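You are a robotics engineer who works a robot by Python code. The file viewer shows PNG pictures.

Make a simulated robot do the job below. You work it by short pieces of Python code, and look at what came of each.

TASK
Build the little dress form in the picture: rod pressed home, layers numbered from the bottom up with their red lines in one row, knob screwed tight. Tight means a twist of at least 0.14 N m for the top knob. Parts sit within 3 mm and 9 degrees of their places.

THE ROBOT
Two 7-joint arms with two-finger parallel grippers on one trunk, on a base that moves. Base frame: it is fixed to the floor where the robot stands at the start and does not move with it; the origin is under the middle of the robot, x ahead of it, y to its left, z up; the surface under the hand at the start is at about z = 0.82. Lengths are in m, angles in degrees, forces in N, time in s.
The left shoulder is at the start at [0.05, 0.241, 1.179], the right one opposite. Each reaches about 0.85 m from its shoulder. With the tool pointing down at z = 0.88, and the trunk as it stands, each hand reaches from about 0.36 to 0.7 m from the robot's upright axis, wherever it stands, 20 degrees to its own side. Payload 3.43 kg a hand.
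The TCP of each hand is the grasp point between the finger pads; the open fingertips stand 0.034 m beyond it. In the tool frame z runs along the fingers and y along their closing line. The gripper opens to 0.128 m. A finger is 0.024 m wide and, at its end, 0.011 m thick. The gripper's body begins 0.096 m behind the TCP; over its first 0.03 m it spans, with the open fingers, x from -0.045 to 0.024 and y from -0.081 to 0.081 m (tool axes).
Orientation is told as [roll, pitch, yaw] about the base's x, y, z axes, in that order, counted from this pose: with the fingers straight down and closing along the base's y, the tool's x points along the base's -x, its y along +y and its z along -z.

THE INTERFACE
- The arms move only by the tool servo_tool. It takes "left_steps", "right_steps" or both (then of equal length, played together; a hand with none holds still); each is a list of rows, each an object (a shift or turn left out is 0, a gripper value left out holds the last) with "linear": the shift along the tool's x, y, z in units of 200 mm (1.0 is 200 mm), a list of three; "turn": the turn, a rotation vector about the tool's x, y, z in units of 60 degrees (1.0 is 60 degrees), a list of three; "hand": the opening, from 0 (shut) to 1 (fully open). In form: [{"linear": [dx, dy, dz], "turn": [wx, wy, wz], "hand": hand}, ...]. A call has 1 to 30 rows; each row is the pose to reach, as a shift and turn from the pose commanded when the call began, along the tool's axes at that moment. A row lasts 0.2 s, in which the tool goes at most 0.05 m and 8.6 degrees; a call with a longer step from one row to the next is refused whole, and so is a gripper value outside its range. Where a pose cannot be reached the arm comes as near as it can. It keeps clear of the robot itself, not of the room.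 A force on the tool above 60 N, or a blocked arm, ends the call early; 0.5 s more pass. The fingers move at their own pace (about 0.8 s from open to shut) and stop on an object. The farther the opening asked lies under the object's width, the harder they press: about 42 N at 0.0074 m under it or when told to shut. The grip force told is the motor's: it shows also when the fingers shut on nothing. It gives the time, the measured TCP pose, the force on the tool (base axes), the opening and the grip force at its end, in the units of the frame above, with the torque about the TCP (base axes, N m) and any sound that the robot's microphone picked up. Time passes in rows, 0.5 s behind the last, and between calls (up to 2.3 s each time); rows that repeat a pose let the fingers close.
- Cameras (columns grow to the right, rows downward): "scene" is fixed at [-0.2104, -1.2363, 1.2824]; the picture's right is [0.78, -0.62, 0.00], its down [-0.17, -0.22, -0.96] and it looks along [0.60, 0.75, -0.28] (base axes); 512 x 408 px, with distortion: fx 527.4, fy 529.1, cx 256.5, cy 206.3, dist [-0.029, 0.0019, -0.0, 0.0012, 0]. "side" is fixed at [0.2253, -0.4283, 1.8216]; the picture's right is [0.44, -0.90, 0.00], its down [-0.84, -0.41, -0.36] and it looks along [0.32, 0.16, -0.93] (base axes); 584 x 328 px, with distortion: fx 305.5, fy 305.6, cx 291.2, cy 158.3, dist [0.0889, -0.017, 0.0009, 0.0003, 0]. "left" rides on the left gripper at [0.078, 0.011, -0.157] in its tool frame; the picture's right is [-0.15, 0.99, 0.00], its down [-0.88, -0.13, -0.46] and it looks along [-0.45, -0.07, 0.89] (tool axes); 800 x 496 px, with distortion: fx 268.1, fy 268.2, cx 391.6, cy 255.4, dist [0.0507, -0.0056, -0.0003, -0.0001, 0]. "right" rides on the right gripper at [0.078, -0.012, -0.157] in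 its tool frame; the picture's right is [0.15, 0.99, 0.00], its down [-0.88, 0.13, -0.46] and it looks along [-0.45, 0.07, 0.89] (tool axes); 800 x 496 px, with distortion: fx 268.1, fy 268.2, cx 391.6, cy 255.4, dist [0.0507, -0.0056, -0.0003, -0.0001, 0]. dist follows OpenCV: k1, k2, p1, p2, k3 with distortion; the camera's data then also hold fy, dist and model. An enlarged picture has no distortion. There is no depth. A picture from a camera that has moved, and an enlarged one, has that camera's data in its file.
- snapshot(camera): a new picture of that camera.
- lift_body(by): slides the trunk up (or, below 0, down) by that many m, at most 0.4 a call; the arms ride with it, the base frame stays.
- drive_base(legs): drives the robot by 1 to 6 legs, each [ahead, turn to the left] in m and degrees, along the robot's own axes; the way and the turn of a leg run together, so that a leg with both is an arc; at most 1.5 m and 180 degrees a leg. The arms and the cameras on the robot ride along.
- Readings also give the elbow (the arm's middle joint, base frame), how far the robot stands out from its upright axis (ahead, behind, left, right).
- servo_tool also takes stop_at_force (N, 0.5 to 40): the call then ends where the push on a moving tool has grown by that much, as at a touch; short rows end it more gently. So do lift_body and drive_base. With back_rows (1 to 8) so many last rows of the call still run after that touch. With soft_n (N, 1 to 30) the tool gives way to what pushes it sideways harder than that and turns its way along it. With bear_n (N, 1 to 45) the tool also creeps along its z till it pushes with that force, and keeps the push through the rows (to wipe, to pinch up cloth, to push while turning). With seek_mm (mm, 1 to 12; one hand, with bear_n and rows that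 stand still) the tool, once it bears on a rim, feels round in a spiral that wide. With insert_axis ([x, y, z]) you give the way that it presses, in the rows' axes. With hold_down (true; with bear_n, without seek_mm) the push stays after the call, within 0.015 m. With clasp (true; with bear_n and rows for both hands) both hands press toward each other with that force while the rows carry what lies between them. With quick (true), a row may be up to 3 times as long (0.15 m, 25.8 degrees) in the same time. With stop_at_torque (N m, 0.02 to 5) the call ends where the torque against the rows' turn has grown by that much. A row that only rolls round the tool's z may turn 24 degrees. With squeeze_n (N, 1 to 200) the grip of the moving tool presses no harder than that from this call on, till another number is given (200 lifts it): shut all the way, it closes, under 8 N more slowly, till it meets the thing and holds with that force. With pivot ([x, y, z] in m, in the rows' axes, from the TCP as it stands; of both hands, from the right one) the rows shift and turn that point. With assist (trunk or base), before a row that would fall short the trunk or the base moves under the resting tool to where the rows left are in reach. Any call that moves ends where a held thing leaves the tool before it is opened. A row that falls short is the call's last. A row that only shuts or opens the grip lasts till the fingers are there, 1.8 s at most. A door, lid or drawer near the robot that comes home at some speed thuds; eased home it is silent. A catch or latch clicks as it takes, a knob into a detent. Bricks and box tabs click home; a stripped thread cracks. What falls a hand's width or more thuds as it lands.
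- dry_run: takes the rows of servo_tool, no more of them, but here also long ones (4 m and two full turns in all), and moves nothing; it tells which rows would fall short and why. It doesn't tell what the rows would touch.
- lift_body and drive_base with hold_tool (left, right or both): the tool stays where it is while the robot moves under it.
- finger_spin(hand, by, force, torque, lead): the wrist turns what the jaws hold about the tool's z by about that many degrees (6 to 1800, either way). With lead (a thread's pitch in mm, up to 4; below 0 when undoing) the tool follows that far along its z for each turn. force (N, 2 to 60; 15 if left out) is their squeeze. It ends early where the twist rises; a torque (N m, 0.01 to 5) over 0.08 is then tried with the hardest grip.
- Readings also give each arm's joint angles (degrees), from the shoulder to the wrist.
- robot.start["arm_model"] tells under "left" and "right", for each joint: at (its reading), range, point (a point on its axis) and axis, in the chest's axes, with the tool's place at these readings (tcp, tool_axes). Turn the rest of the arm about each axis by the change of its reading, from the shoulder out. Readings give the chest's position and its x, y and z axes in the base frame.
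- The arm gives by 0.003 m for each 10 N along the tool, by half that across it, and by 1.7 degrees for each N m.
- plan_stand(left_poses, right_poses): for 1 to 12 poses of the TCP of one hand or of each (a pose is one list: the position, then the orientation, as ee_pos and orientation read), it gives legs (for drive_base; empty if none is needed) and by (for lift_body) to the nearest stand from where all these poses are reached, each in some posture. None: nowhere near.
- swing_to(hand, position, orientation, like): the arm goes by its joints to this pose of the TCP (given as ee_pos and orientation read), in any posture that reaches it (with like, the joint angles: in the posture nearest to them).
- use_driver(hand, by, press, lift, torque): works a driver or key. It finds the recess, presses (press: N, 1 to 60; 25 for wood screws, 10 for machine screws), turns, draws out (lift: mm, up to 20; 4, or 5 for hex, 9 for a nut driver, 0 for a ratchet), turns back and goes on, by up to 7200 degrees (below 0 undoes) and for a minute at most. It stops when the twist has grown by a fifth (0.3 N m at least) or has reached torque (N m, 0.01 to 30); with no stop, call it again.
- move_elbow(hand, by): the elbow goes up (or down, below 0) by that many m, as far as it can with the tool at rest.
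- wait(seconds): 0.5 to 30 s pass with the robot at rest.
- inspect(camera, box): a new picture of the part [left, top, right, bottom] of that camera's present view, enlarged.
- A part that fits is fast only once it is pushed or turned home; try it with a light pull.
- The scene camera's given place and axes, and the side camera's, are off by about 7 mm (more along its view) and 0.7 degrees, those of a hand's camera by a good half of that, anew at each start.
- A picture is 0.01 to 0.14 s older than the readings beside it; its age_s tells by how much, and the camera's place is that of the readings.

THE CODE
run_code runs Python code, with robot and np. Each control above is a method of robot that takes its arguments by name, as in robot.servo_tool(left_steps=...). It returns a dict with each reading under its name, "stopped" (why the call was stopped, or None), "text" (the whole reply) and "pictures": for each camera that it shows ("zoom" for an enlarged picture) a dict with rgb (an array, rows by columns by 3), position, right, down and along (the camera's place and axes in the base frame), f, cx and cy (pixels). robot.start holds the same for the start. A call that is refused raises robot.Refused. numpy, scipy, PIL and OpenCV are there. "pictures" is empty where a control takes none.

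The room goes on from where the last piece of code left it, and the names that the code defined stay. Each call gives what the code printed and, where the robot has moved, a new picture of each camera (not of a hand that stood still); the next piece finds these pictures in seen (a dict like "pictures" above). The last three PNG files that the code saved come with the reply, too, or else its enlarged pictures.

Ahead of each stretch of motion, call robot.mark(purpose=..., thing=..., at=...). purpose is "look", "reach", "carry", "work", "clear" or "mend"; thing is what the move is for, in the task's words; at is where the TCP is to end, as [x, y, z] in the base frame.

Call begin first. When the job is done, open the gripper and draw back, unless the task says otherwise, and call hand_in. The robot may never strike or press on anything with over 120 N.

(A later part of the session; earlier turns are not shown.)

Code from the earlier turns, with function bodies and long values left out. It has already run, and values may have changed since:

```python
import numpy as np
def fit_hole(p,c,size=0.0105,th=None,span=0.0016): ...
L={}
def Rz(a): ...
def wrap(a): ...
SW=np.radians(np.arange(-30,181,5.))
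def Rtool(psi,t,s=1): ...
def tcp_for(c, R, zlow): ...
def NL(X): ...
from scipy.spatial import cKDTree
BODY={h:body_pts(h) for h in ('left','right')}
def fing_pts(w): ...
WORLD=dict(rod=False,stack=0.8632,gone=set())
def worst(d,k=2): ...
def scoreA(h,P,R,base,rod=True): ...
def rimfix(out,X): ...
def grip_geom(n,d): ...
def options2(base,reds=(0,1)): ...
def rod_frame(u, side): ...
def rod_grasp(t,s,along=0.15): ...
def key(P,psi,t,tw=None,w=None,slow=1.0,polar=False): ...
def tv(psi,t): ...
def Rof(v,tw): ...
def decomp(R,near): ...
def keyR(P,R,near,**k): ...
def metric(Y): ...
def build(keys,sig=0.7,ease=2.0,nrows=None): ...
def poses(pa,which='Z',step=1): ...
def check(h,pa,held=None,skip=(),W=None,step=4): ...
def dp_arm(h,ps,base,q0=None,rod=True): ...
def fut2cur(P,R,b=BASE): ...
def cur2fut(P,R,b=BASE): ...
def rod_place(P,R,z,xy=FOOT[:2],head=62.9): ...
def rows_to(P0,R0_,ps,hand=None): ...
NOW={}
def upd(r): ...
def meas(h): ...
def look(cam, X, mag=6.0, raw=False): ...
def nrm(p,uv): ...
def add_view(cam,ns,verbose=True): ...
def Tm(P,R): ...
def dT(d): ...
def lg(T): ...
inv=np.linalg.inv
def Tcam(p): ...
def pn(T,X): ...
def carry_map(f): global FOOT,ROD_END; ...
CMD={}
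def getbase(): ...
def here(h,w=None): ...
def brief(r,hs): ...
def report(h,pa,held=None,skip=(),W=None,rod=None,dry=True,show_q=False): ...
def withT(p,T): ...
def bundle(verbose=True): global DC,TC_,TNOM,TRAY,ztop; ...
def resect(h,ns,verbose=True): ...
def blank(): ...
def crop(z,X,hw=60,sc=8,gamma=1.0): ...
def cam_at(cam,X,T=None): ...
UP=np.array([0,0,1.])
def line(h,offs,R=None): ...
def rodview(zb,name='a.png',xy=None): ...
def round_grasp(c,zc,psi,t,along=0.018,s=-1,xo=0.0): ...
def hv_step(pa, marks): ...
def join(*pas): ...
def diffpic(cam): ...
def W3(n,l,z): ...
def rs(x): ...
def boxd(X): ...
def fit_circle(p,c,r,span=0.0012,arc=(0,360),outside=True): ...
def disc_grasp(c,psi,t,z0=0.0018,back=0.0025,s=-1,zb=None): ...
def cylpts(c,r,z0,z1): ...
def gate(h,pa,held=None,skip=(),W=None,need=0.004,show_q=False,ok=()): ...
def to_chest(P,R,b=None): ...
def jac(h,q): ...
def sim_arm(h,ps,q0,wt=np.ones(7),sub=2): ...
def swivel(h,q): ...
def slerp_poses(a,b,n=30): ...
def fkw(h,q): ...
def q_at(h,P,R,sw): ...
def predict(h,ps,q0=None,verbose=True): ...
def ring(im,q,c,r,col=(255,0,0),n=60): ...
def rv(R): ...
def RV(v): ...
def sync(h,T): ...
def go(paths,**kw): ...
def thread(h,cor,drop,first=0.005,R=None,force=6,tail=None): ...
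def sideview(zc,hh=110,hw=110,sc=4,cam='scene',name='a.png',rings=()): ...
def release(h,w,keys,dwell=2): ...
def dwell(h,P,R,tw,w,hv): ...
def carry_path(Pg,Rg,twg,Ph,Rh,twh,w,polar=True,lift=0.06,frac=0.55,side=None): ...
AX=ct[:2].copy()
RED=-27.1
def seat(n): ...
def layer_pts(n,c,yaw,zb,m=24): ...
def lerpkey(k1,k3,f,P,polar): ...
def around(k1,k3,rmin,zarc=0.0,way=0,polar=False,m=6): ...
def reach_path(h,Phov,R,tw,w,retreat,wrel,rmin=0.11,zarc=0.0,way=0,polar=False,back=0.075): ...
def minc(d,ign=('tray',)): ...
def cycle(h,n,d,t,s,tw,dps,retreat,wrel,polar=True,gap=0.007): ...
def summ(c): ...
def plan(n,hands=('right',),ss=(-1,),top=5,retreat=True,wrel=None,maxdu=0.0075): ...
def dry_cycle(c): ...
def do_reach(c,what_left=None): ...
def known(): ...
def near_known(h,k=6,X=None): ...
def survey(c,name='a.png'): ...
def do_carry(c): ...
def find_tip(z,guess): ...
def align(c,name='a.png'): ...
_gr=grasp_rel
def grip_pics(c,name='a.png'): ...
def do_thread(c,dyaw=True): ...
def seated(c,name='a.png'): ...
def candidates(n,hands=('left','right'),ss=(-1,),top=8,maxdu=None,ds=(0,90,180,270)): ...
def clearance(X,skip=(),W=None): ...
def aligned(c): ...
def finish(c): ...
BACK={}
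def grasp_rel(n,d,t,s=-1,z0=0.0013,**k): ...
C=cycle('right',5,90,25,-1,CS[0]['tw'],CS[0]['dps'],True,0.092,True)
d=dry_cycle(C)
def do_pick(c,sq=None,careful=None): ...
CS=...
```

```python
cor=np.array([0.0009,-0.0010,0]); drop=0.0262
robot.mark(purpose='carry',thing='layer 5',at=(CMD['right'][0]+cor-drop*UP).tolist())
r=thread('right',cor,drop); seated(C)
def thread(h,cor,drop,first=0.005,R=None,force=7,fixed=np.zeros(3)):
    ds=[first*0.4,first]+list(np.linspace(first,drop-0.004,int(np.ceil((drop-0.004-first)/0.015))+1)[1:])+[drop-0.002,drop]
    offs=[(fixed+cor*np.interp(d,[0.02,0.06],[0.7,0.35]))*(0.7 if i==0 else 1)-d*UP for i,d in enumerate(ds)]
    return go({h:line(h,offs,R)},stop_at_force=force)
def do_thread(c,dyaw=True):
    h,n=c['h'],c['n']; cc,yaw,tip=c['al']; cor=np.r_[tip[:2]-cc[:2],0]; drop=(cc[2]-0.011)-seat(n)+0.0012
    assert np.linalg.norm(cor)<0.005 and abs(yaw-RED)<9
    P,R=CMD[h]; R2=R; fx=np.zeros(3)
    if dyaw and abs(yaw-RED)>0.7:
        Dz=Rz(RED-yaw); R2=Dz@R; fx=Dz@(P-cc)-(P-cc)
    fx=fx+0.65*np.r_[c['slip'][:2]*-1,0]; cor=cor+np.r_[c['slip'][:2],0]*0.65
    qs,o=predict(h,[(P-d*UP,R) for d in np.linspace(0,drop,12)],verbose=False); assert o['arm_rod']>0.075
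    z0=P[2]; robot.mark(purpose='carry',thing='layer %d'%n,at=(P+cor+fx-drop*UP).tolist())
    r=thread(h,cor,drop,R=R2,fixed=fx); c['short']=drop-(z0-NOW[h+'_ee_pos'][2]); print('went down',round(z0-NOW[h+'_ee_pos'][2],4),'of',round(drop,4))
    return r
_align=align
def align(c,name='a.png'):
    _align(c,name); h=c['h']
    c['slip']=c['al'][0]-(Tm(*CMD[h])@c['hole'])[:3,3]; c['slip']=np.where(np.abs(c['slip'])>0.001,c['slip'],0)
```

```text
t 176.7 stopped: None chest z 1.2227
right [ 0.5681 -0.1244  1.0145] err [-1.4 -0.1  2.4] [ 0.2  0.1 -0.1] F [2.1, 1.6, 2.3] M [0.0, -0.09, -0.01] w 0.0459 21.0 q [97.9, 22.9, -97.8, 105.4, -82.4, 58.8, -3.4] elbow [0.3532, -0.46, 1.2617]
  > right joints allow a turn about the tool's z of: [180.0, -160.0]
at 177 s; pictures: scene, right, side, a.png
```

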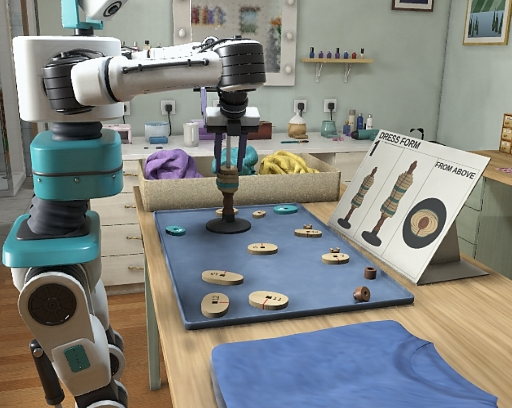

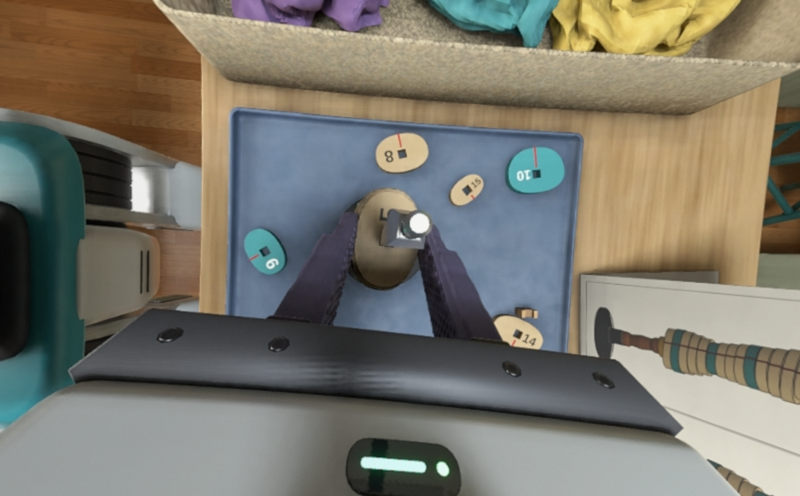

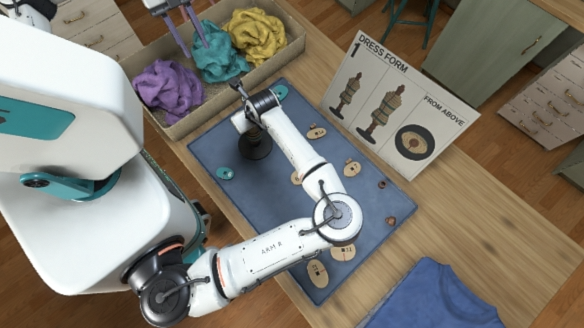

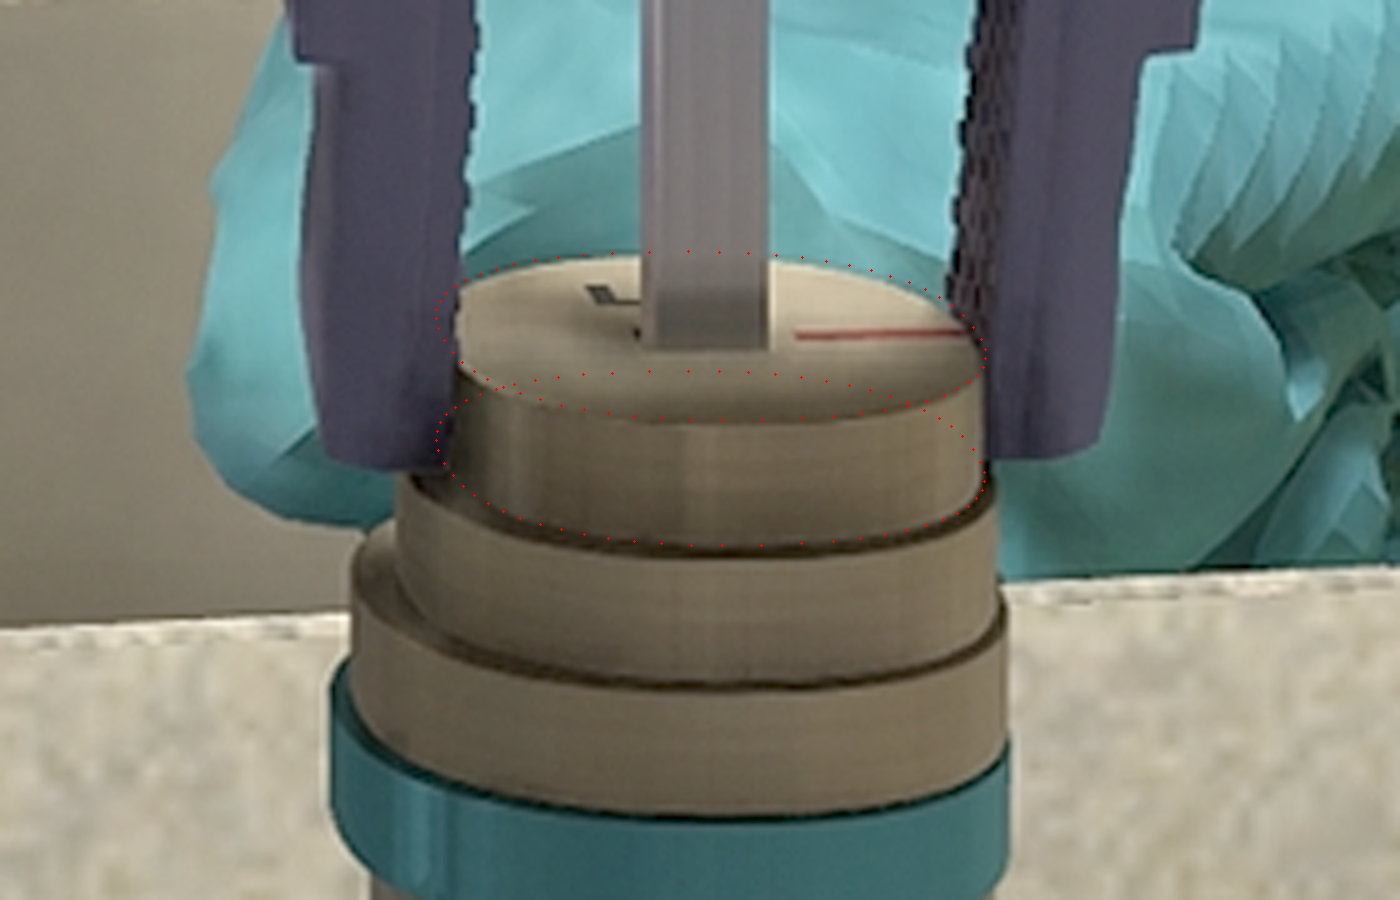

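```python
for d,s in ((90,-1),(270,-1),(90,1),(270,1)):
  for t in (16,22):
    P,R,w=grasp_rel(6,d,t,s)
    for h in ('right','left'):
        m,q=scoreA(h,P,R,getbase()); i=m.argmax()
        R2=Rtool(RED+d,t,s); m2,q2=scoreA(h,tcp_for(AX,R2,1.136),R2,getbase(),False); j=m2.argmax()
        dn=build([keyR(tcp_for(AX,R2,1.136),R2,0,w=0.05),keyR(tcp_for(AX,R2,seat(6)+0.0013),R2,0)])
        print(d,s,t,h,'pick',round(m[i]),np.degrees(SW[i]).round(),q[i].round().astype(int).tolist(),'place',round(m2[j]),np.degrees(SW[j]).round(),q2[j].round().astype(int).tolist(),worst(check(h,dn,None,('stack','foot')),1))
```

```text
90 -1 16 right pick 3 70.0 [62, -6, -97, 105, -121, 109, 169] place 37 110.0 [121, 14, -95, 90, -58, 77, -10] [('rod', -0.8)]
90 -1 16 left pick 8 45.0 [29, 29, -68, 136, -146, 99, 25] place 16 125.0 [130, 8, -107, 87, -56, 99, 155] [('rod', -0.8)]
90 -1 22 right pick 1 70.0 [62, -11, -99, 100, -122, 114, 170] place 42 105.0 [117, 19, -92, 95, -60, 72, -9] [('rod', 12.6)]
90 -1 22 left pick 5 45.0 [24, 34, -67, 139, -150, 92, 23] place 11 125.0 [128, 4, -106, 84, -59, 104, 157] [('rod', 12.6)]
270 -1 16 right pick 29 65.0 [56, 18, -84, 115, -114, 84, -28] place 8 125.0 [124, -13, -103, 61, -55, 105, 164] [('rod', -0.8)]
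270 -1 16 left pick 29 100.0 [85, 6, -112, 109, -90, 82, -135] place 38 110.0 [127, 32, -104, 100, -51, 77, -31] [('rod', -0.8)]
270 -1 22 right pick 29 60.0 [50, 22, -78, 115, -113, 83, -35] place 3 125.0 [122, -19, -103, 53, -58, 112, 162] [('rod', 12.6)]
270 -1 22 left pick 21 90.0 [77, 5, -105, 102, -92, 94, -138] place 40 105.0 [123, 37, -101, 102, -51, 75, -33] [('rod', 12.6)]
90 1 16 right pick 15 85.0 [74, -8, -105, 105, -110, 98, -6] place 9 125.0 [131, 12, -108, 90, -45, 68, 163] [('rod', -2.8)]
90 1 16 left pick 8 45.0 [29, 29, -68, 136, -146, 99, -155] place 16 125.0 [130, 8, -107, 87, -56, 99, -25] [('rod', -2.8)]
90 1 22 right pick 10 85.0 [73, -13, -106, 100, -110, 103, -5] place 11 125.0 [132, 16, -111, 95, -43, 61, 161] [('rod', -0.6)]
90 1 22 left pick 5 45.0 [24, 34, -67, 139, -150, 92, -157] place 11 125.0 [128, 4, -106, 84, -59, 104, -23] [('rod', -0.6)]
270 1 16 right pick 23 55.0 [47, 17, -76, 115, -119, 92, 148] place 10 125.0 [124, -13, -103, 61, -55, 105, -16] [('rod', -2.8)]
270 1 16 left pick 29 100.0 [85, 6, -112, 109, -90, 82, 45] place 29 120.0 [135, 29, -115, 100, -43, 72, 143] [('rod', -2.8)]
270 1 22 right pick 28 55.0 [45, 21, -74, 115, -116, 87, 143] place 3 125.0 [122, -19, -103, 53, -58, 112, -18] [('rod', -0.6)]
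270 1 22 left pick 21 90.0 [77, 5, -105, 102, -92, 94, 42] place 30 115.0 [132, 34, -113, 102, -43, 69, 142] [('rod', -0.6)]
at 177 s; pictures: none, as the robot has not moved
```

```python
BACK[7]=0.0035; BACK[6]=0.008
Wsave=set(WORLD['gone'])
for t in (14,17,20):
    c=cycle('right',7,0,t,-1,-297.6,90.5,True,0.060,True); print(summ(c))
for t in (20,22,25):
    P,R,w=grasp_rel(6,270,t); print(t,worst(clearance(fing_pts(w)@R.T+P,(6,'tray')),2))
P6,R6,w6=grasp_rel(6,270,22)
print(here('left'),NL(CMD['left'][0]))
for (n_,l_,z_,psi,t,tw) in ((0.53,0.33,1.03,-150,8,70),(0.55,0.31,1.03,180,5,60),(0.55,0.33,1.05,150,12,60)):
    kw=key(W3(n_,l_,z_),psi,t,tw,w=0.05); A_=build([here('left'),kw],nrows=28)
    qa,oa=predict('left',poses(A_))
    for via in ((0.47,0.22,1.0),(0.45,0.2,0.98)):
        k3=keyR(P6+0.065*UP,R6,-80,w=0.048); B_=build([kw,lerpkey(kw,k3,0.5,W3(*via),False),k3,keyR(P6+0.03*UP,R6,-80,slow=1.5)])
        qb,ob=predict('left',poses(B_),qa[-1]); print('   ',len(B_['Z']),worst(check('left',A_,W=dict(WORLD,stack=seat(6))),2),worst(check('left',B_,W=dict(WORLD,stack=seat(6))),3))
```

```text
right d0 t14 s-1 tw-298 dps90 pol1 rows 30+17 | reach m19 j4 clr 9 rod 0.145| fing 15.2 | carry m19 j6 rod 0.147 [('held-cradle0', 1.0), ('held-rod', 15.1)]| down [('rod', 3.6)] sw 109 q [108, 2, -99, 98, -88, 82, 100]
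right d0 t17 s-1 tw-298 dps90 pol1 rows 30+17 | reach m19 j3 clr 9 rod 0.145| fing 15.0 | carry m18 j3 rod 0.150 [('held-cradle0', 1.0), ('cradle0', 15.0)]| down [('rod', 4.1)] sw 125 q [120, -1, -110, 100, -80, 69, 101]
right d0 t20 s-1 tw-298 dps90 pol1 rows 30+17 | reach m20 j3 clr 9 rod 0.145| fing 13.8 | carry m20 j3 rod 0.154 [('held-cradle0', 1.0), ('cradle0', 13.8)]| down [('rod', 8.8)] sw 125 q [119, -1, -109, 102, -84, 71, 105]
20 [('rim', 5.0), ('foot', 49.5)]
22 [('rim', 5.1), ('foot', 49.0)]
25 [('rim', 5.4), ('foot', 48.2)]
{'P': array([0.6936379 , 0.12556458, 1.09      ]), 'psi': -120.14759002666149, 't': 32.189710545635066, 'tw': 239.9093729597291, 'w': 0.05, 'slow': 1.0, 'polar': False} [0.6  0.37 1.09]
{'margin': 20, 'joint': np.int64(6), 'row': np.int64(27), 'arm_rod': np.float64(0.288), 'elbow_z': np.float64(1.23), 'sw': 86, 'q': [91, 70, -83, 119, -78, 95, -37], 'step': 6}
{'margin': 12, 'joint': np.int64(6), 'row': np.int64(18), 'arm_rod': np.float64(0.084), 'elbow_z': np.float64(1.15), 'sw': 85, 'q': [76, 6, -99, 104, -91, 100, -137], 'step': 7}
    22 [('box', 45.5), ('stack', 159.4)] [(6, 20.7), ('rim', 23.4), ('stack', 30.0)]
{'margin': 13, 'joint': np.int64(6), 'row': np.int64(19), 'arm_rod': np.float64(0.084), 'elbow_z': np.float64(1.15), 'sw': 86, 'q': [77, 5, -99, 104, -91, 100, -137], 'step': 7}
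    22 [('box', 45.5), ('stack', 159.4)] [(6, 20.7), ('rim', 23.4), ('stack', 30.0)]
{'margin': 17, 'joint': np.int64(6), 'row': np.int64(27), 'arm_rod': np.float64(0.255), 'elbow_z': np.float64(1.23), 'sw': 86, 'q': [92, 62, -84, 116, -81, 98, -42], 'step': 6}
{'margin': 12, 'joint': np.int64(6), 'row': np.int64(17), 'arm_rod': np.float64(0.084), 'elbow_z': np.float64(1.15), 'sw': 85, 'q': [76, 6, -98, 104, -91, 100, -137], 'step': 7}
    21 [('box', 53.6), ('rod', 128.0)] [(6, 20.7), ('rim', 23.4), ('stack', 30.0)]
{'margin': 13, 'joint': np.int64(6), 'row': np.int64(17), 'arm_rod': np.float64(0.084), 'elbow_z': np.float64(1.15), 'sw': 86, 'q': [76, 6, -99, 104, -91, 100, -137], 'step': 7}
    21 [('box', 53.6), ('rod', 128.0)] [(6, 20.7), ('rim', 23.4), ('stack', 30.0)]
{'margin': 8, 'joint': np.int64(6), 'row': np.int64(27), 'arm_rod': np.float64(0.269), 'elbow_z': np.float64(1.23), 'sw': 85, 'q': [93, 59, -83, 109, -77, 107, -45], 'step': 6}
{'margin': 8, 'joint': np.int64(6), 'row': np.int64(0), 'arm_rod': np.float64(0.085), 'elbow_z': np.float64(1.14), 'sw': 83, 'q': [74, 6, -97, 104, -92, 102, -137], 'step': 7}
    21 [('box', 61.8), ('rod', 141.1)] [(6, 20.7), ('rim', 23.4), ('stack', 30.0)]
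{'margin': 8, 'joint': np.int64(6), 'row': np.int64(0), 'arm_rod': np.float64(0.085), 'elbow_z': np.float64(1.14), 'sw': 83, 'q': [75, 6, -97, 104, -92, 102, -137], 'step': 7}
    21 [('box', 61.8), ('rod', 141.1)] [(6, 20.7), ('rim', 23.4), ('stack', 30.0)]
at 177 s; pictures: none, as the robot has not moved
```

```python
BACK[7]=0.0045
C7=cycle('right',7,0,20,-1,-297.6,float(wrap(RED-L[7]['yaw'])),True,0.060,True); C7['sq']=13; print(summ(C7))
kw=key(W3(0.53,0.33,1.03),-150,8,70,w=0.05); A_=build([here('left'),kw],nrows=len(C7['a']['Z'])); hv_step(A_,[(0,0.05)])
dmin=min(cKDTree(np.vstack([BODY['left'],fing_pts(0.05)])@Rl_.T+Pl_).query(np.vstack([BODY['right'],fing_pts(0.07)])@Rr_.T+Pr_)[0].min() for (Pl_,Rl_),(Pr_,Rr_) in zip(poses(A_)[::2],poses(C7['a'])[::2])); print('hand gap',dmin)
d=go({'left':A_,'right':C7['a']},dry=True); print(d)
if d=='every row is in reach' and dmin>0.05:
    robot.mark(purpose='reach',thing='layer 6',at=P6.tolist())
    r=go({'left':A_,'right':C7['a']},squeeze_n=200)
    C6=cycle('left',6,270,22,-1,-80.5,float(wrap(RED-L[6]['yaw'])),False,0.05,True); kw=here('left',C6['wo'])
    k3=keyR(P6+0.065*UP,R6,-80,w=C6['wo']); B_=hv_step(build([kw,lerpkey(kw,k3,0.5,W3(0.45,0.2,0.98),False),k3,keyR(P6+0.03*UP,R6,-80,slow=1.5)]),[(0,C6['wo'])])
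    C6['a']=B_; print(summ(C6)); predict('left',poses(B_)); print(worst(check('left',B_,W=dict(WORLD,stack=seat(6))),3),dry_cycle(C6))
```

```text
right d0 t20 s-1 tw-298 dps91 pol1 rows 30+17 | reach m20 j3 clr 9 rod 0.145| fing 12.9 | carry m20 j3 rod 0.154 [('held-cradle0', 1.0), ('cradle0', 12.9)]| down [('rod', 9.7)] sw 125 q [119, -1, -109, 102, -84, 71, 105]
hand gap 0.23608588506302067
every row is in reach
t 183.2 stopped: None chest z 1.2251
left [0.6131 0.1138 1.0314] err [-0.8 -0.1  1.4] [ 0.5 -0.  -0.1] F [0.0, -0.2, -0.2] M [-0.03, -0.03, -0.01] w 0.0504 0.1 q [87.5, 69.3, -79.3, 119.4, -78.9, 96.3, -36.5] elbow [0.5337, 0.4059, 1.2217]
right [ 0.636  -0.4553  0.8925] err [ 0.9 -0.2  1.7] [-0.1 -0.   0.2] F [0.4, -0.1, 0.0] M [0.03, 0.01, 0.05] w 0.0778 0.0 q [92.0, 10.3, -125.3, 47.5, -79.8, 79.1, 131.1] elbow [0.3949, -0.4064, 1.2244]
  > left joints allow a turn about the tool's z of: [130.0, -210.0]
  > right joints allow a turn about the tool's z of: [40.0, -300.0]
left d270 t22 s-1 tw-81 dps143 pol1 rows 22+23 | reach m11 j6 clr 24 rod 0.085| fing 5.1 | carry m10 j6 rod 0.082 [('rim', 5.1), ('held-rod', 14.0)]| down [('rod', 16.6)] sw 86 q [88, 41, -84, 110, -81, 75, -26]
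{'margin': 11, 'joint': np.int64(6), 'row': np.int64(18), 'arm_rod': np.float64(0.085), 'elbow_z': np.float64(1.14), 'sw': 84, 'q': [75, 6, -98, 104, -92, 101, -137], 'step': 7}
[(6, 20.6), ('rim', 23.7), ('stack', 30.0)] every row is in reach
at 183 s; pictures: scene, right, left, side
```

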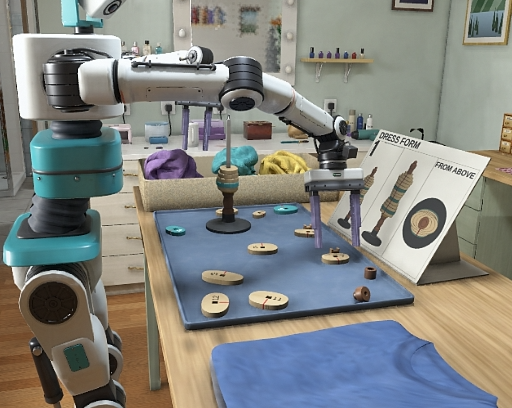

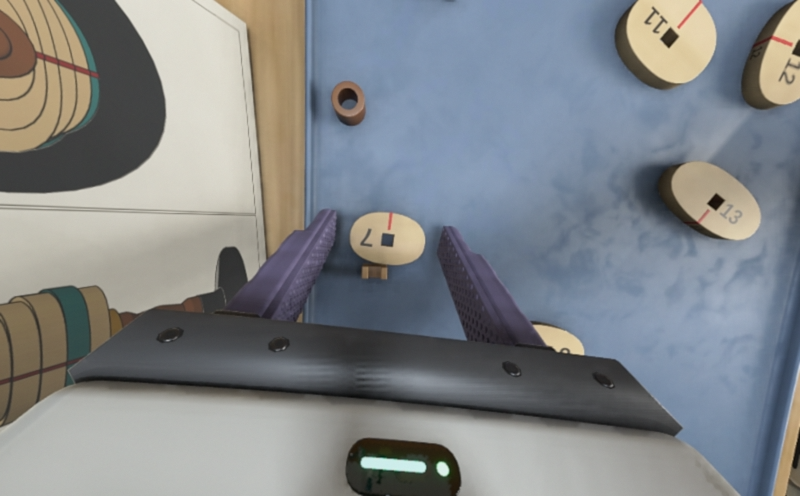

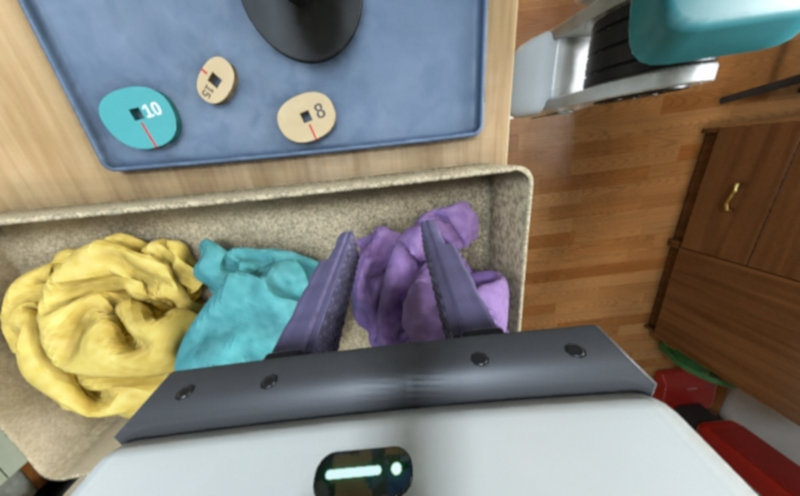

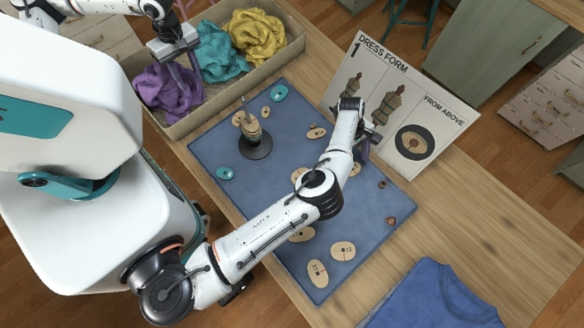

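```python
T=resect('left',[8,15,10]); sync('left',T); EL=[rv(CMD['left'][1].T@T[:3,:3])]
kw=here('left',C6['wo']); C6['a']=hv_step(build([kw,lerpkey(kw,k3,0.5,W3(0.45,0.2,0.98),False),k3,keyR(P6+0.03*UP,R6,-80,slow=1.5)]),[(0,C6['wo'])])
C=C6; r=do_reach(C); survey(C); EL.append(rv(CMD['left'][1].T@C['T'][:3,:3])); print(np.degrees(EL).round(2))
```

```text
resect [8, 15, 10] res 2.0 true-cmd [-0.  -1.   1.3] [ 0.42 -0.13 -0.06]
t 188.0 stopped: None chest z 1.2198
left [ 0.4292 -0.0861  0.8889] err [-2.4  0.4 -1.8] [0.2 0.  0.1] F [0.1, 0.7, -0.1] M [0.0, -0.01, 0.01] w 0.0462 0.0 q [78.9, 4.9, -100.8, 104.0, -88.6, 97.8, -137.0] elbow [0.5914, 0.0855, 1.1587]
  > left joints allow a turn about the tool's z of: [30.0, -310.0]
resect [8] res 0.1 true-cmd [-1.6  0.2 -1.5] [ 0.22 -0.01  0.13]
layer 6 offset [0.1 0.3 0. ] dyaw -0.4 size 9.96 width 0.0462 wanted 0.0466
[[-0.02 -0.44  0.02]
 [ 0.    0.22 -0.14]]
at 188 s; pictures: scene, left, side, a.png
```

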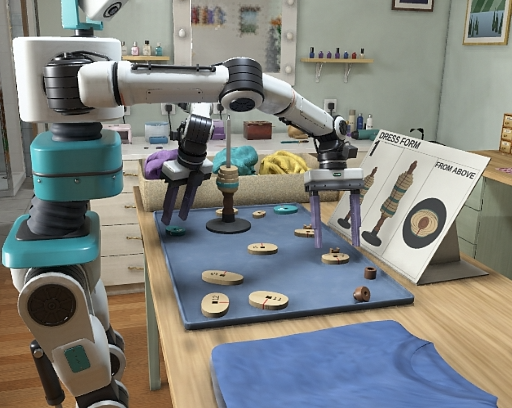

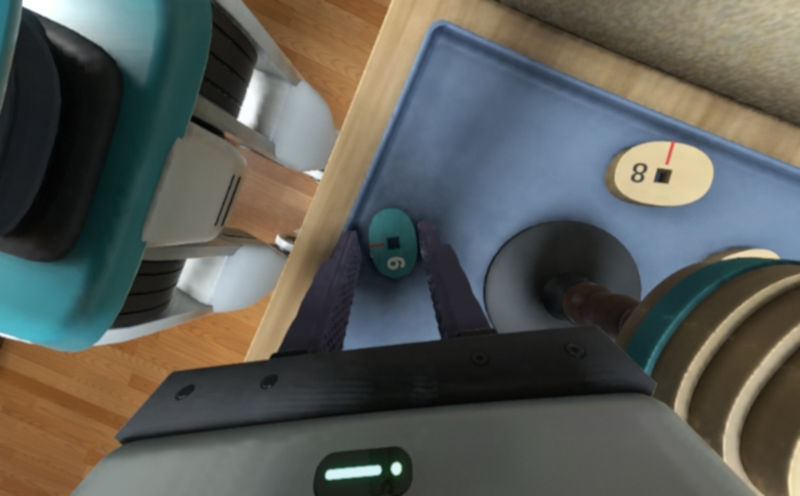

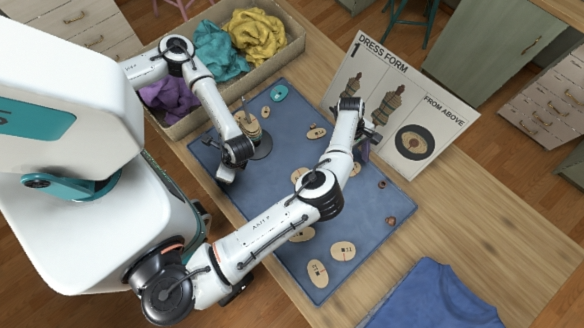

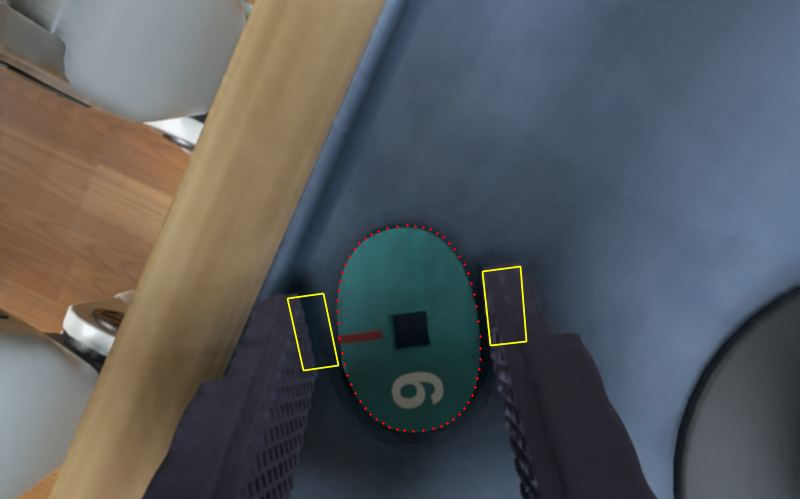

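```python
CMD['left']=(CMD['left'][0]+[0.0005,0,0.0004],CMD['left'][1]); C['seen']=(C['seen'][0],L[6]['yaw'],0)
if do_pick(C):
    r=do_carry(C)
    if not r['stopped']: align(C); print(aligned(C))
```

```text
t 189.7 stopped: None chest z 1.2198
left [ 0.4321 -0.0847  0.8608] err [0.5 1.8 0.1] [ 0.2 -0.1  0.2] F [0.5, -0.7, 2.1] M [-0.01, 0.03, -0.03] w 0.0461 0.1 q [76.5, 4.9, -103.6, 101.9, -91.8, 95.4, -138.5] elbow [0.5882, 0.084, 1.1456]
  > left joints allow a turn about the tool's z of: [30.0, -310.0]
t 191.2 stopped: None chest z 1.2198
left [ 0.4321 -0.0849  0.8608] err [0.5 1.6 0.1] [0.2 0.  0.2] F [0.1, -0.4, 0.4] M [-0.03, 0.0, 0.0] w 0.0398 20.4 q [76.5, 4.8, -103.6, 101.9, -91.8, 95.4, -138.5] elbow [0.5882, 0.084, 1.1456]
  > left joints allow a turn about the tool's z of: [30.0, -310.0]
mean force [-0.05, 0.06, 0.07]
resect [8] res 0.0 true-cmd [ 0.7  1.1 -0.1] [0.22 0.   0.25]
moved by grip [0.6 0.3 0. ] -0.1
23 [('tray', 1.2), ('rim', 5.4), ('held-rod', 13.8)] every row is in reach
t 196.2 stopped: None chest z 1.2226
left [ 0.5777 -0.1082  1.1739] err [ 0.1 -0.4  1.4] [-0.  -0.1  0.2] F [0.4, 0.7, 1.1] M [0.01, 0.0, -0.01] w 0.0398 20.2 q [111.7, 37.6, -86.2, 101.6, -59.4, 82.9, -26.8] elbow [0.5939, 0.2615, 1.318]
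  > left joints allow a turn about the tool's z of: [150.0, -230.0]
resect [8, 9, 14] res 0.4 true-cmd [ 0.5 -1.   0.6] [-0.08 -0.18  0.29]
hole [ 0.574  -0.1162  1.1469] vs expected [-0.   0.4  0. ] yaw -26.7 size 10.8 | tip-AX [-0.3 -0.1] 78664 | tip-hole [-0.9  0.5]
True
at 196 s; pictures: scene, left, side, a.png
```

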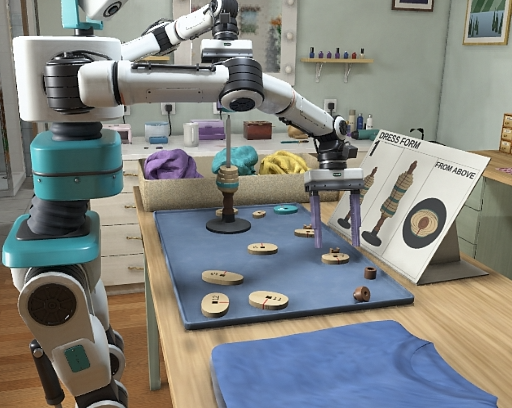

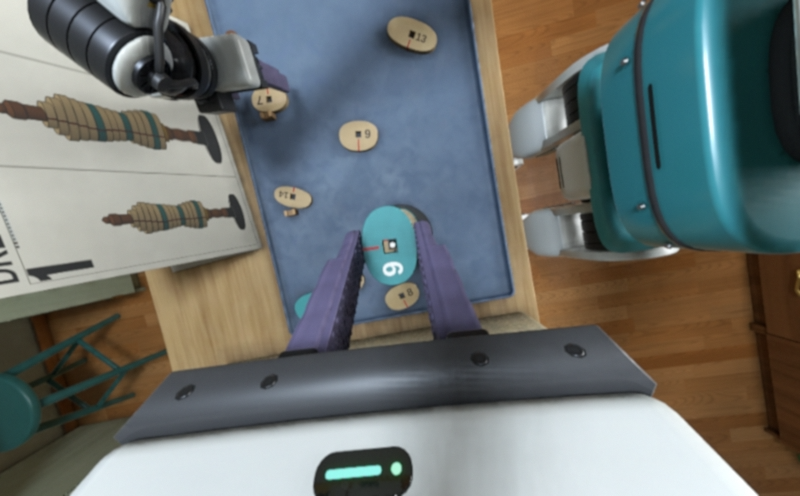

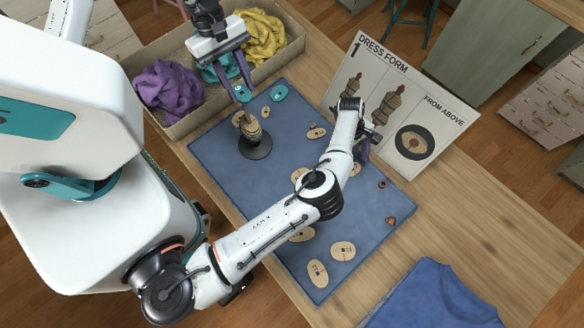

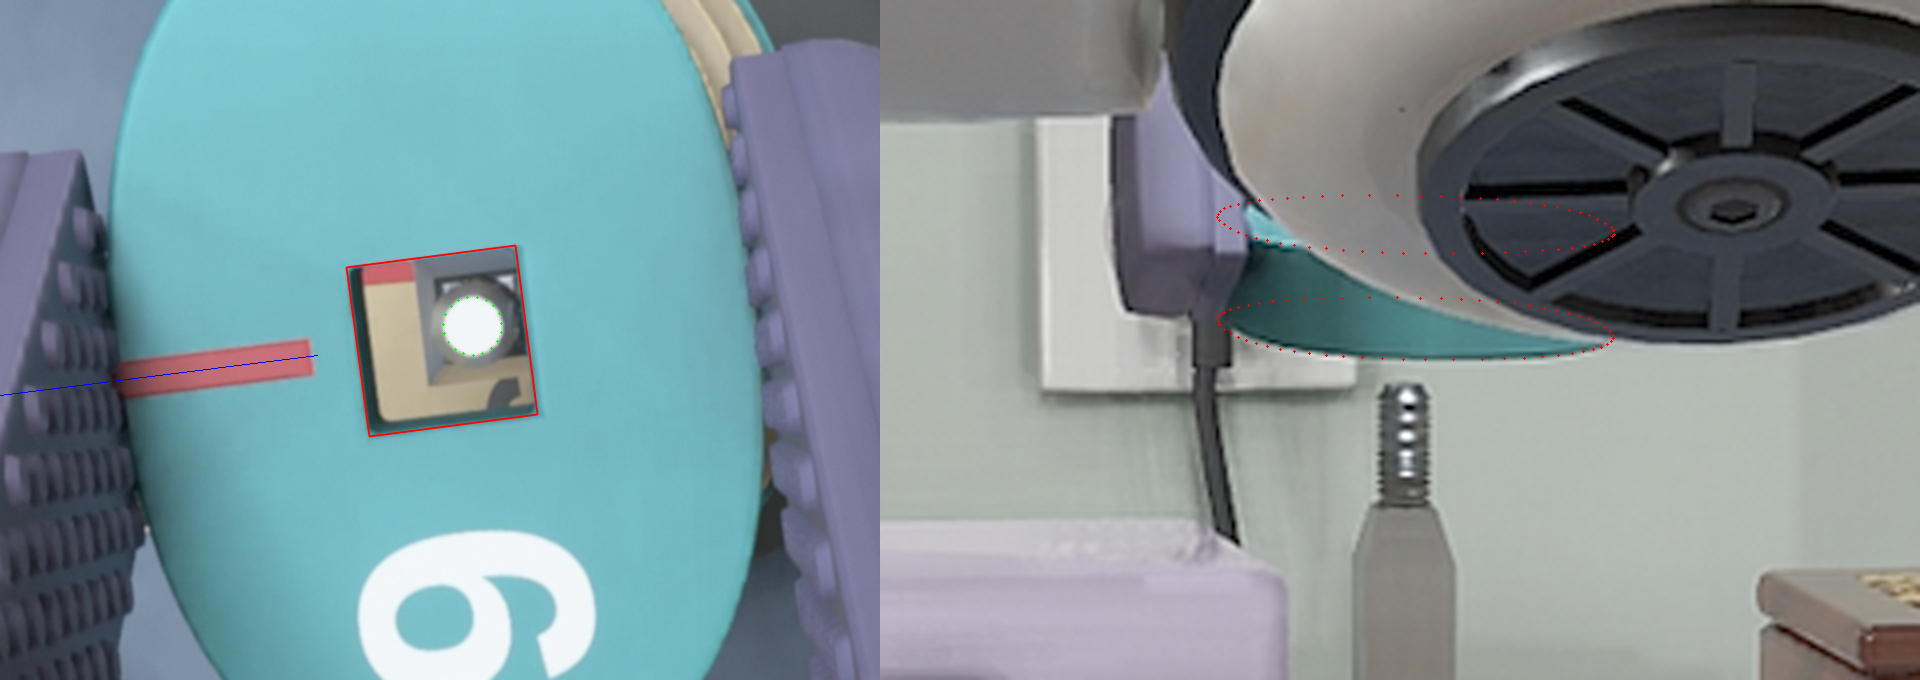

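```python
r=do_thread(C); seated(C)
BACK[8]=0.0045
Wsave=set(WORLD['gone']); WORLD['gone']|={7}
for t in (0.1,5,8,12,16,22):
    P,R,w=grasp_rel(8,180,t); Wp=dict(WORLD,stack=seat(8))
    c=cycle('left',8,180,t,-1,82,float(wrap(RED-L[8]['yaw'])),True,0.055,True); print(summ(c), worst(clearance(BODY['left']@R.T+P,(8,),Wp),2))
WORLD['gone']=Wsave
```

```text
t 202.9 stopped: None chest z 1.2238
left [ 0.5774 -0.108   1.0244] err [-0.4  0.6  0.5] [-0.1 -0.2  0.1] F [-0.3, -0.4, 0.0] M [0.01, 0.01, -0.01] w 0.0398 20.7 q [97.2, 40.8, -95.1, 110.7, -75.2, 67.6, -26.9] elbow [0.6061, 0.2719, 1.2525]
  > left joints allow a turn about the tool's z of: [140.0, -230.0]
went down 0.1487 of 0.1492
left d180 t0 s-1 tw82 dps-109 pol1 rows 11+18 | reach m32 j4 clr 5 rod 0.116| fing 9.4 | carry m12 j6 rod 0.116 [('stack', -1.7), ('rod', -0.6)]| down [('rod', 9.9)] sw 98 q [102, 24, -93, 103, -79, 89, -106] [('stack', -1.7), ('rod', 13.7)]
left d180 t5 s-1 tw82 dps-109 pol1 rows 11+18 | reach m32 j4 clr 5 rod 0.135| fing 11.0 | carry m9 j6 rod 0.135 [('held-rim', 6.3), ('stack', 6.9)]| down [('rod', 10.6)] sw 96 q [101, 22, -93, 98, -75, 92, -109] [('stack', 6.9), ('rod', 19.5)]
left d180 t8 s-1 tw82 dps-109 pol1 rows 11+18 | reach m32 j4 clr 5 rod 0.147| fing 11.9 | carry m8 j6 rod 0.147 [('held-rim', 6.3), ('rim', 11.9)]| down [('rod', 11.4)] sw 96 q [100, 22, -92, 95, -73, 94, -111] [('stack', 13.9), ('rod', 26.6)]
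left d180 t12 s-1 tw82 dps-109 pol1 rows 11+18 | reach m31 j4 clr 5 rod 0.149| fing 13.0 | carry m5 j6 rod 0.153 [('held-rim', 6.3), ('rim', 13.0)]| down [('rod', 12.8)] sw 95 q [99, 20, -92, 91, -71, 96, -113] [('stack', 24.2), ('box', 26.3)]
left d180 t16 s-1 tw82 dps-109 pol1 rows 11+18 | reach m31 j4 clr 5 rod 0.149| fing 13.0 | carry m3 j6 rod 0.154 [('held-rim', 6.3), ('rim', 13.0)]| down [('rod', 14.1)] sw 94 q [97, 19, -91, 86, -69, 99, -116] [('box', 21.6), ('stack', 30.0)]
left d180 t22 s-1 tw82 dps-109 pol1 rows 11+18 | reach m30 j4 clr 5 rod 0.149| fing 11.4 | carry m-1 j6 rod 0.154 [('held-rim', 6.3), ('rim', 11.4)]| down [('rod', 18.8)] sw 93 q [96, 16, -91, 79, -66, 103, -119] [('box', 13.9), ('stack', 45.4)]
at 203 s; pictures: scene, left, side, a.png
```

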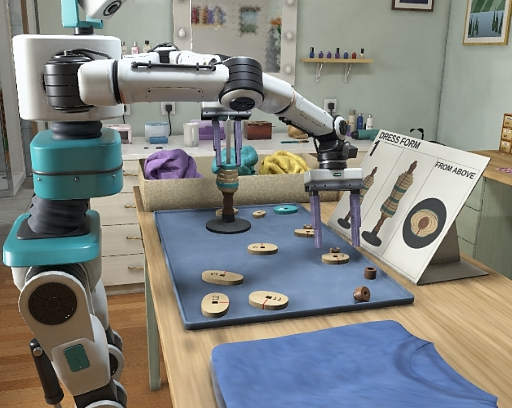

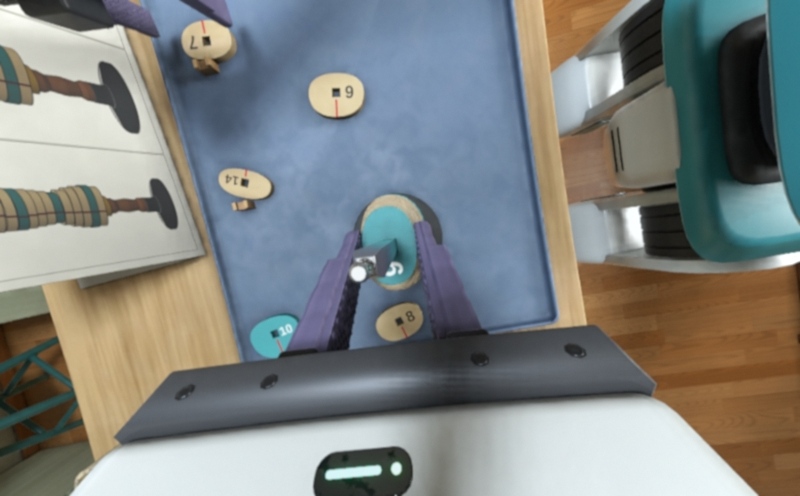

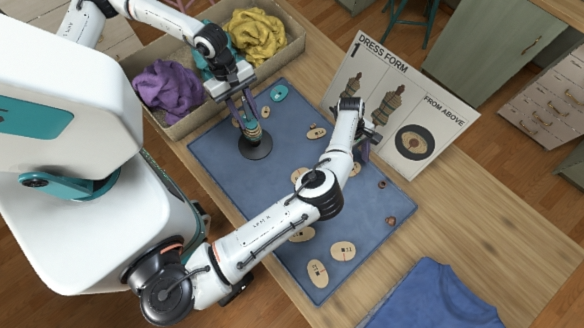

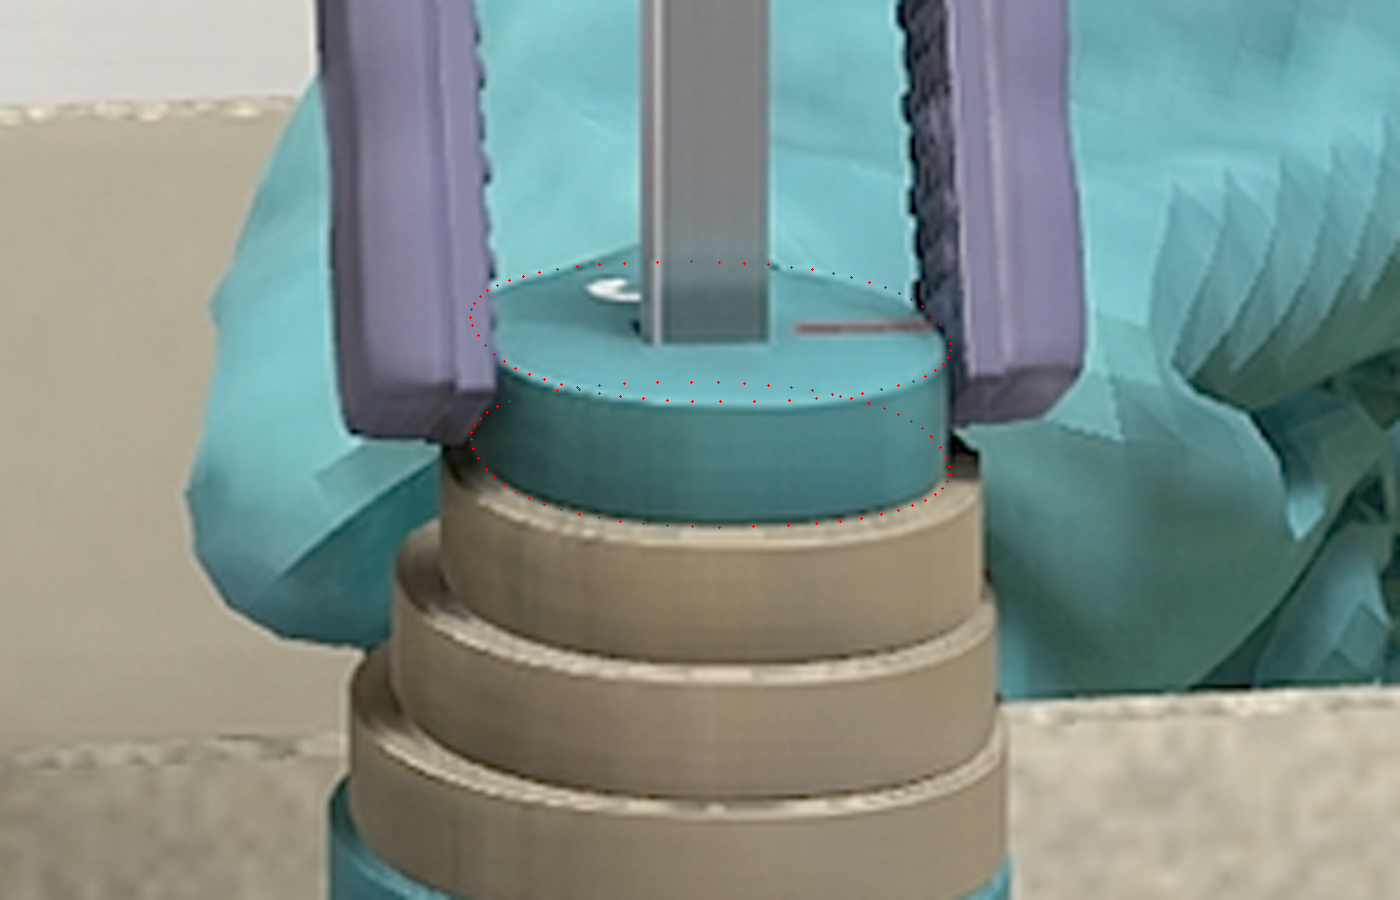

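```python
def park(h,wrel,kend,thing,w=None,back=0.075):
    k0=here(h,wrel); hz=np.array([np.cos(np.radians(k0['psi'])),np.sin(np.radians(k0['psi'])),0])
    pa=release(h,wrel,[dict(k0,P=k0['P']-back*hz+0.04*UP,slow=1.3)]+kend)
    if w is not None:
        Z=pa['Z']; i=int(np.argmax(np.linalg.norm(Z[:,:2]-Z[0,:2],axis=1)>0.08)); pa['hv'][i]=w/0.128
    return pa
WORLD['stack']=seat(7)
pa=park('left',0.055,[key(W3(0.60,0.33,1.03),262,12,82,w=0.082)],'layer 6',w=0.081)
if gate('left',pa,ok=('stack',)):
    predict('left',poses(pa)); robot.mark(purpose='clear',thing='layer 6',at=W3(0.60,0.33,1.03).tolist()); r=go({'left':pa},squeeze_n=200)
    C=C7; survey(C)
```

```text
left rows 10 margin 33 [('stack', 3.7), ('rod', 15.6), ('box', 45.7), ('foot', 55.4)] every row is in reach
{'margin': 33, 'joint': np.int64(4), 'row': np.int64(6), 'arm_rod': np.float64(0.149), 'elbow_z': np.float64(1.25), 'sw': 92, 'q': [102, 67, -98, 110, -78, 82, -34], 'step': 5}
t 205.5 stopped: None chest z 1.2264
left [0.6776 0.0894 1.0314] err [-1.4  1.1  1.4] [0.1 0.2 0.1] F [0.2, 0.6, 0.6] M [-0.01, -0.01, -0.03] w 0.0811 0.1 q [102.0, 67.5, -97.7, 109.9, -77.8, 81.8, -33.6] elbow [0.5376, 0.402, 1.2532]
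  > left joints allow a turn about the tool's z of: [140.0, -200.0]
resect [7, 11, 13] res 0.6 true-cmd [ 1.2 -0.4  1. ] [-0.17 -0.05  0.09]
layer 7 offset [-0. -0.  0.] dyaw 0.36 size 10.72 width 0.0778 wanted 0.078
at 206 s; pictures: scene, left, side, a.png
```

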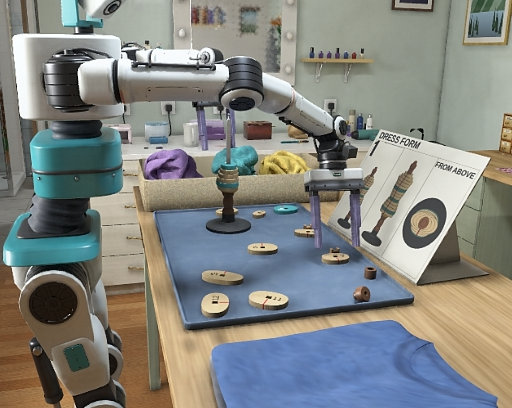

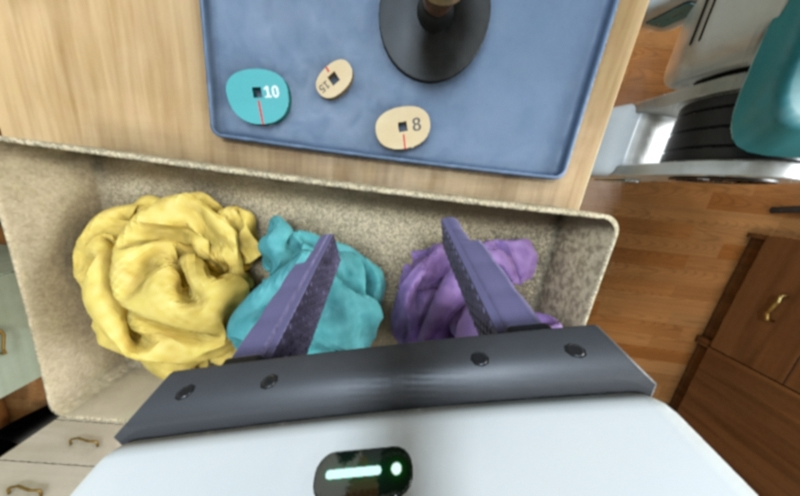

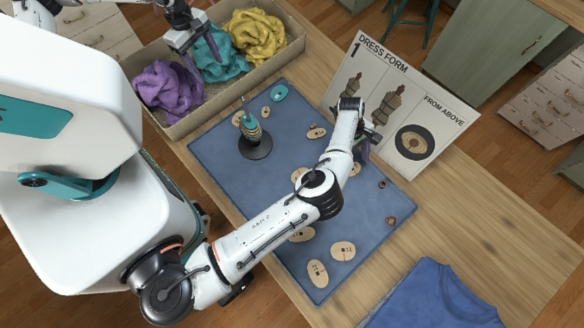

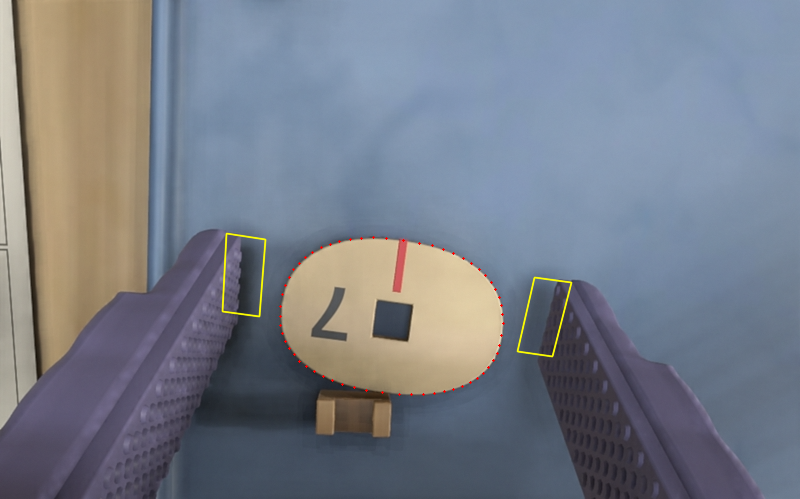

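```python
def carry_path(Pg,Rg,twg,Ph,Rh,twh,w,polar=True,lift=0.06,frac=0.55,side=None,off=np.zeros(3)):
    d=Ph-Pg; dist=np.linalg.norm(d[:2]); k0=keyR(Pg,Rg,twg,w=w); k1=keyR(Pg+lift*UP+off,Rg,twg,slow=1.6); k3=keyR(Ph+0.014*UP,Rh,twh,polar=polar)
    back=min(0.12,dist*0.85); Pv=np.r_[Ph[:2]-d[:2]/dist*back,Ph[2]+0.008]
    if side is not None: Pv=Pv+side
    f=max(frac,1-back/dist*0.35) if dist>0.2 else 0.8
    pa=build([k0,k1,lerpkey(k1,k3,f,Pv,polar),k3,keyR(Ph,Rh,twh,slow=3,polar=polar)],sig=0.6); pa['hv']=[None]*len(pa['Z']); return pa
def head(psi): return np.array([np.cos(np.radians(psi)),np.sin(np.radians(psi)),0])
C['ckw']=dict(off=0.012*head(L[7]['yaw']),lift=0.07); CMD['right']=(CMD['right'][0]-[0.0004,0,0.0003],CMD['right'][1])
if do_pick(C):
    r=do_carry(C)
    if not r['stopped']: align(C); print(aligned(C))
```

```text
t 208.4 stopped: None chest z 1.2264
right [ 0.6356 -0.4545  0.8617] err [0.5 0.6 0.9] [-0.  -0.   0.2] F [0.6, -0.4, -0.7] M [-0.04, -0.01, -0.03] w 0.0628 12.3 q [88.2, 9.0, -125.7, 44.3, -80.6, 76.8, 130.7] elbow [0.3948, -0.4032, 1.2037]
  > right joints allow a turn about the tool's z of: [40.0, -300.0]
mean force [0.07, -0.09, -0.05]
resect [] res  true-cmd [-0.4  0.1 -0.3] [-0.12  0.06  0.21]
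moved by grip [-0.4  0.1  0. ] 0.0
18 [('tray', 1.0), ('held-cradle0', 1.1), ('cradle0', 12.8)] every row is in reach
t 212.4 stopped: None chest z 1.2233
right [ 0.5687 -0.1148  1.1715] err [-0.4 -1.5 -0.9] [0.2 0.2 0. ] F [-1.0, -0.2, 0.0] M [0.03, -0.03, 0.0] w 0.0628 11.7 q [127.3, 2.5, -95.7, 93.7, -73.0, 85.8, 94.1] elbow [0.3556, -0.3433, 1.4095]
  > right joints allow a turn about the tool's z of: [90.0, -260.0]
resect [8, 15, 10, 9, 14] res 0.4 true-cmd [ 0.1 -1.2 -1. ] [0.15 0.08 0.01]
hole [ 0.5734 -0.1167  1.1453] vs expected [ 0. -0.  0.] yaw -27.0 size 10.75 | tip-AX [-0.1 -0.7] 85036 | tip-hole [-0.1  0.5]
True
at 212 s; pictures: scene, right, side, a.png
```

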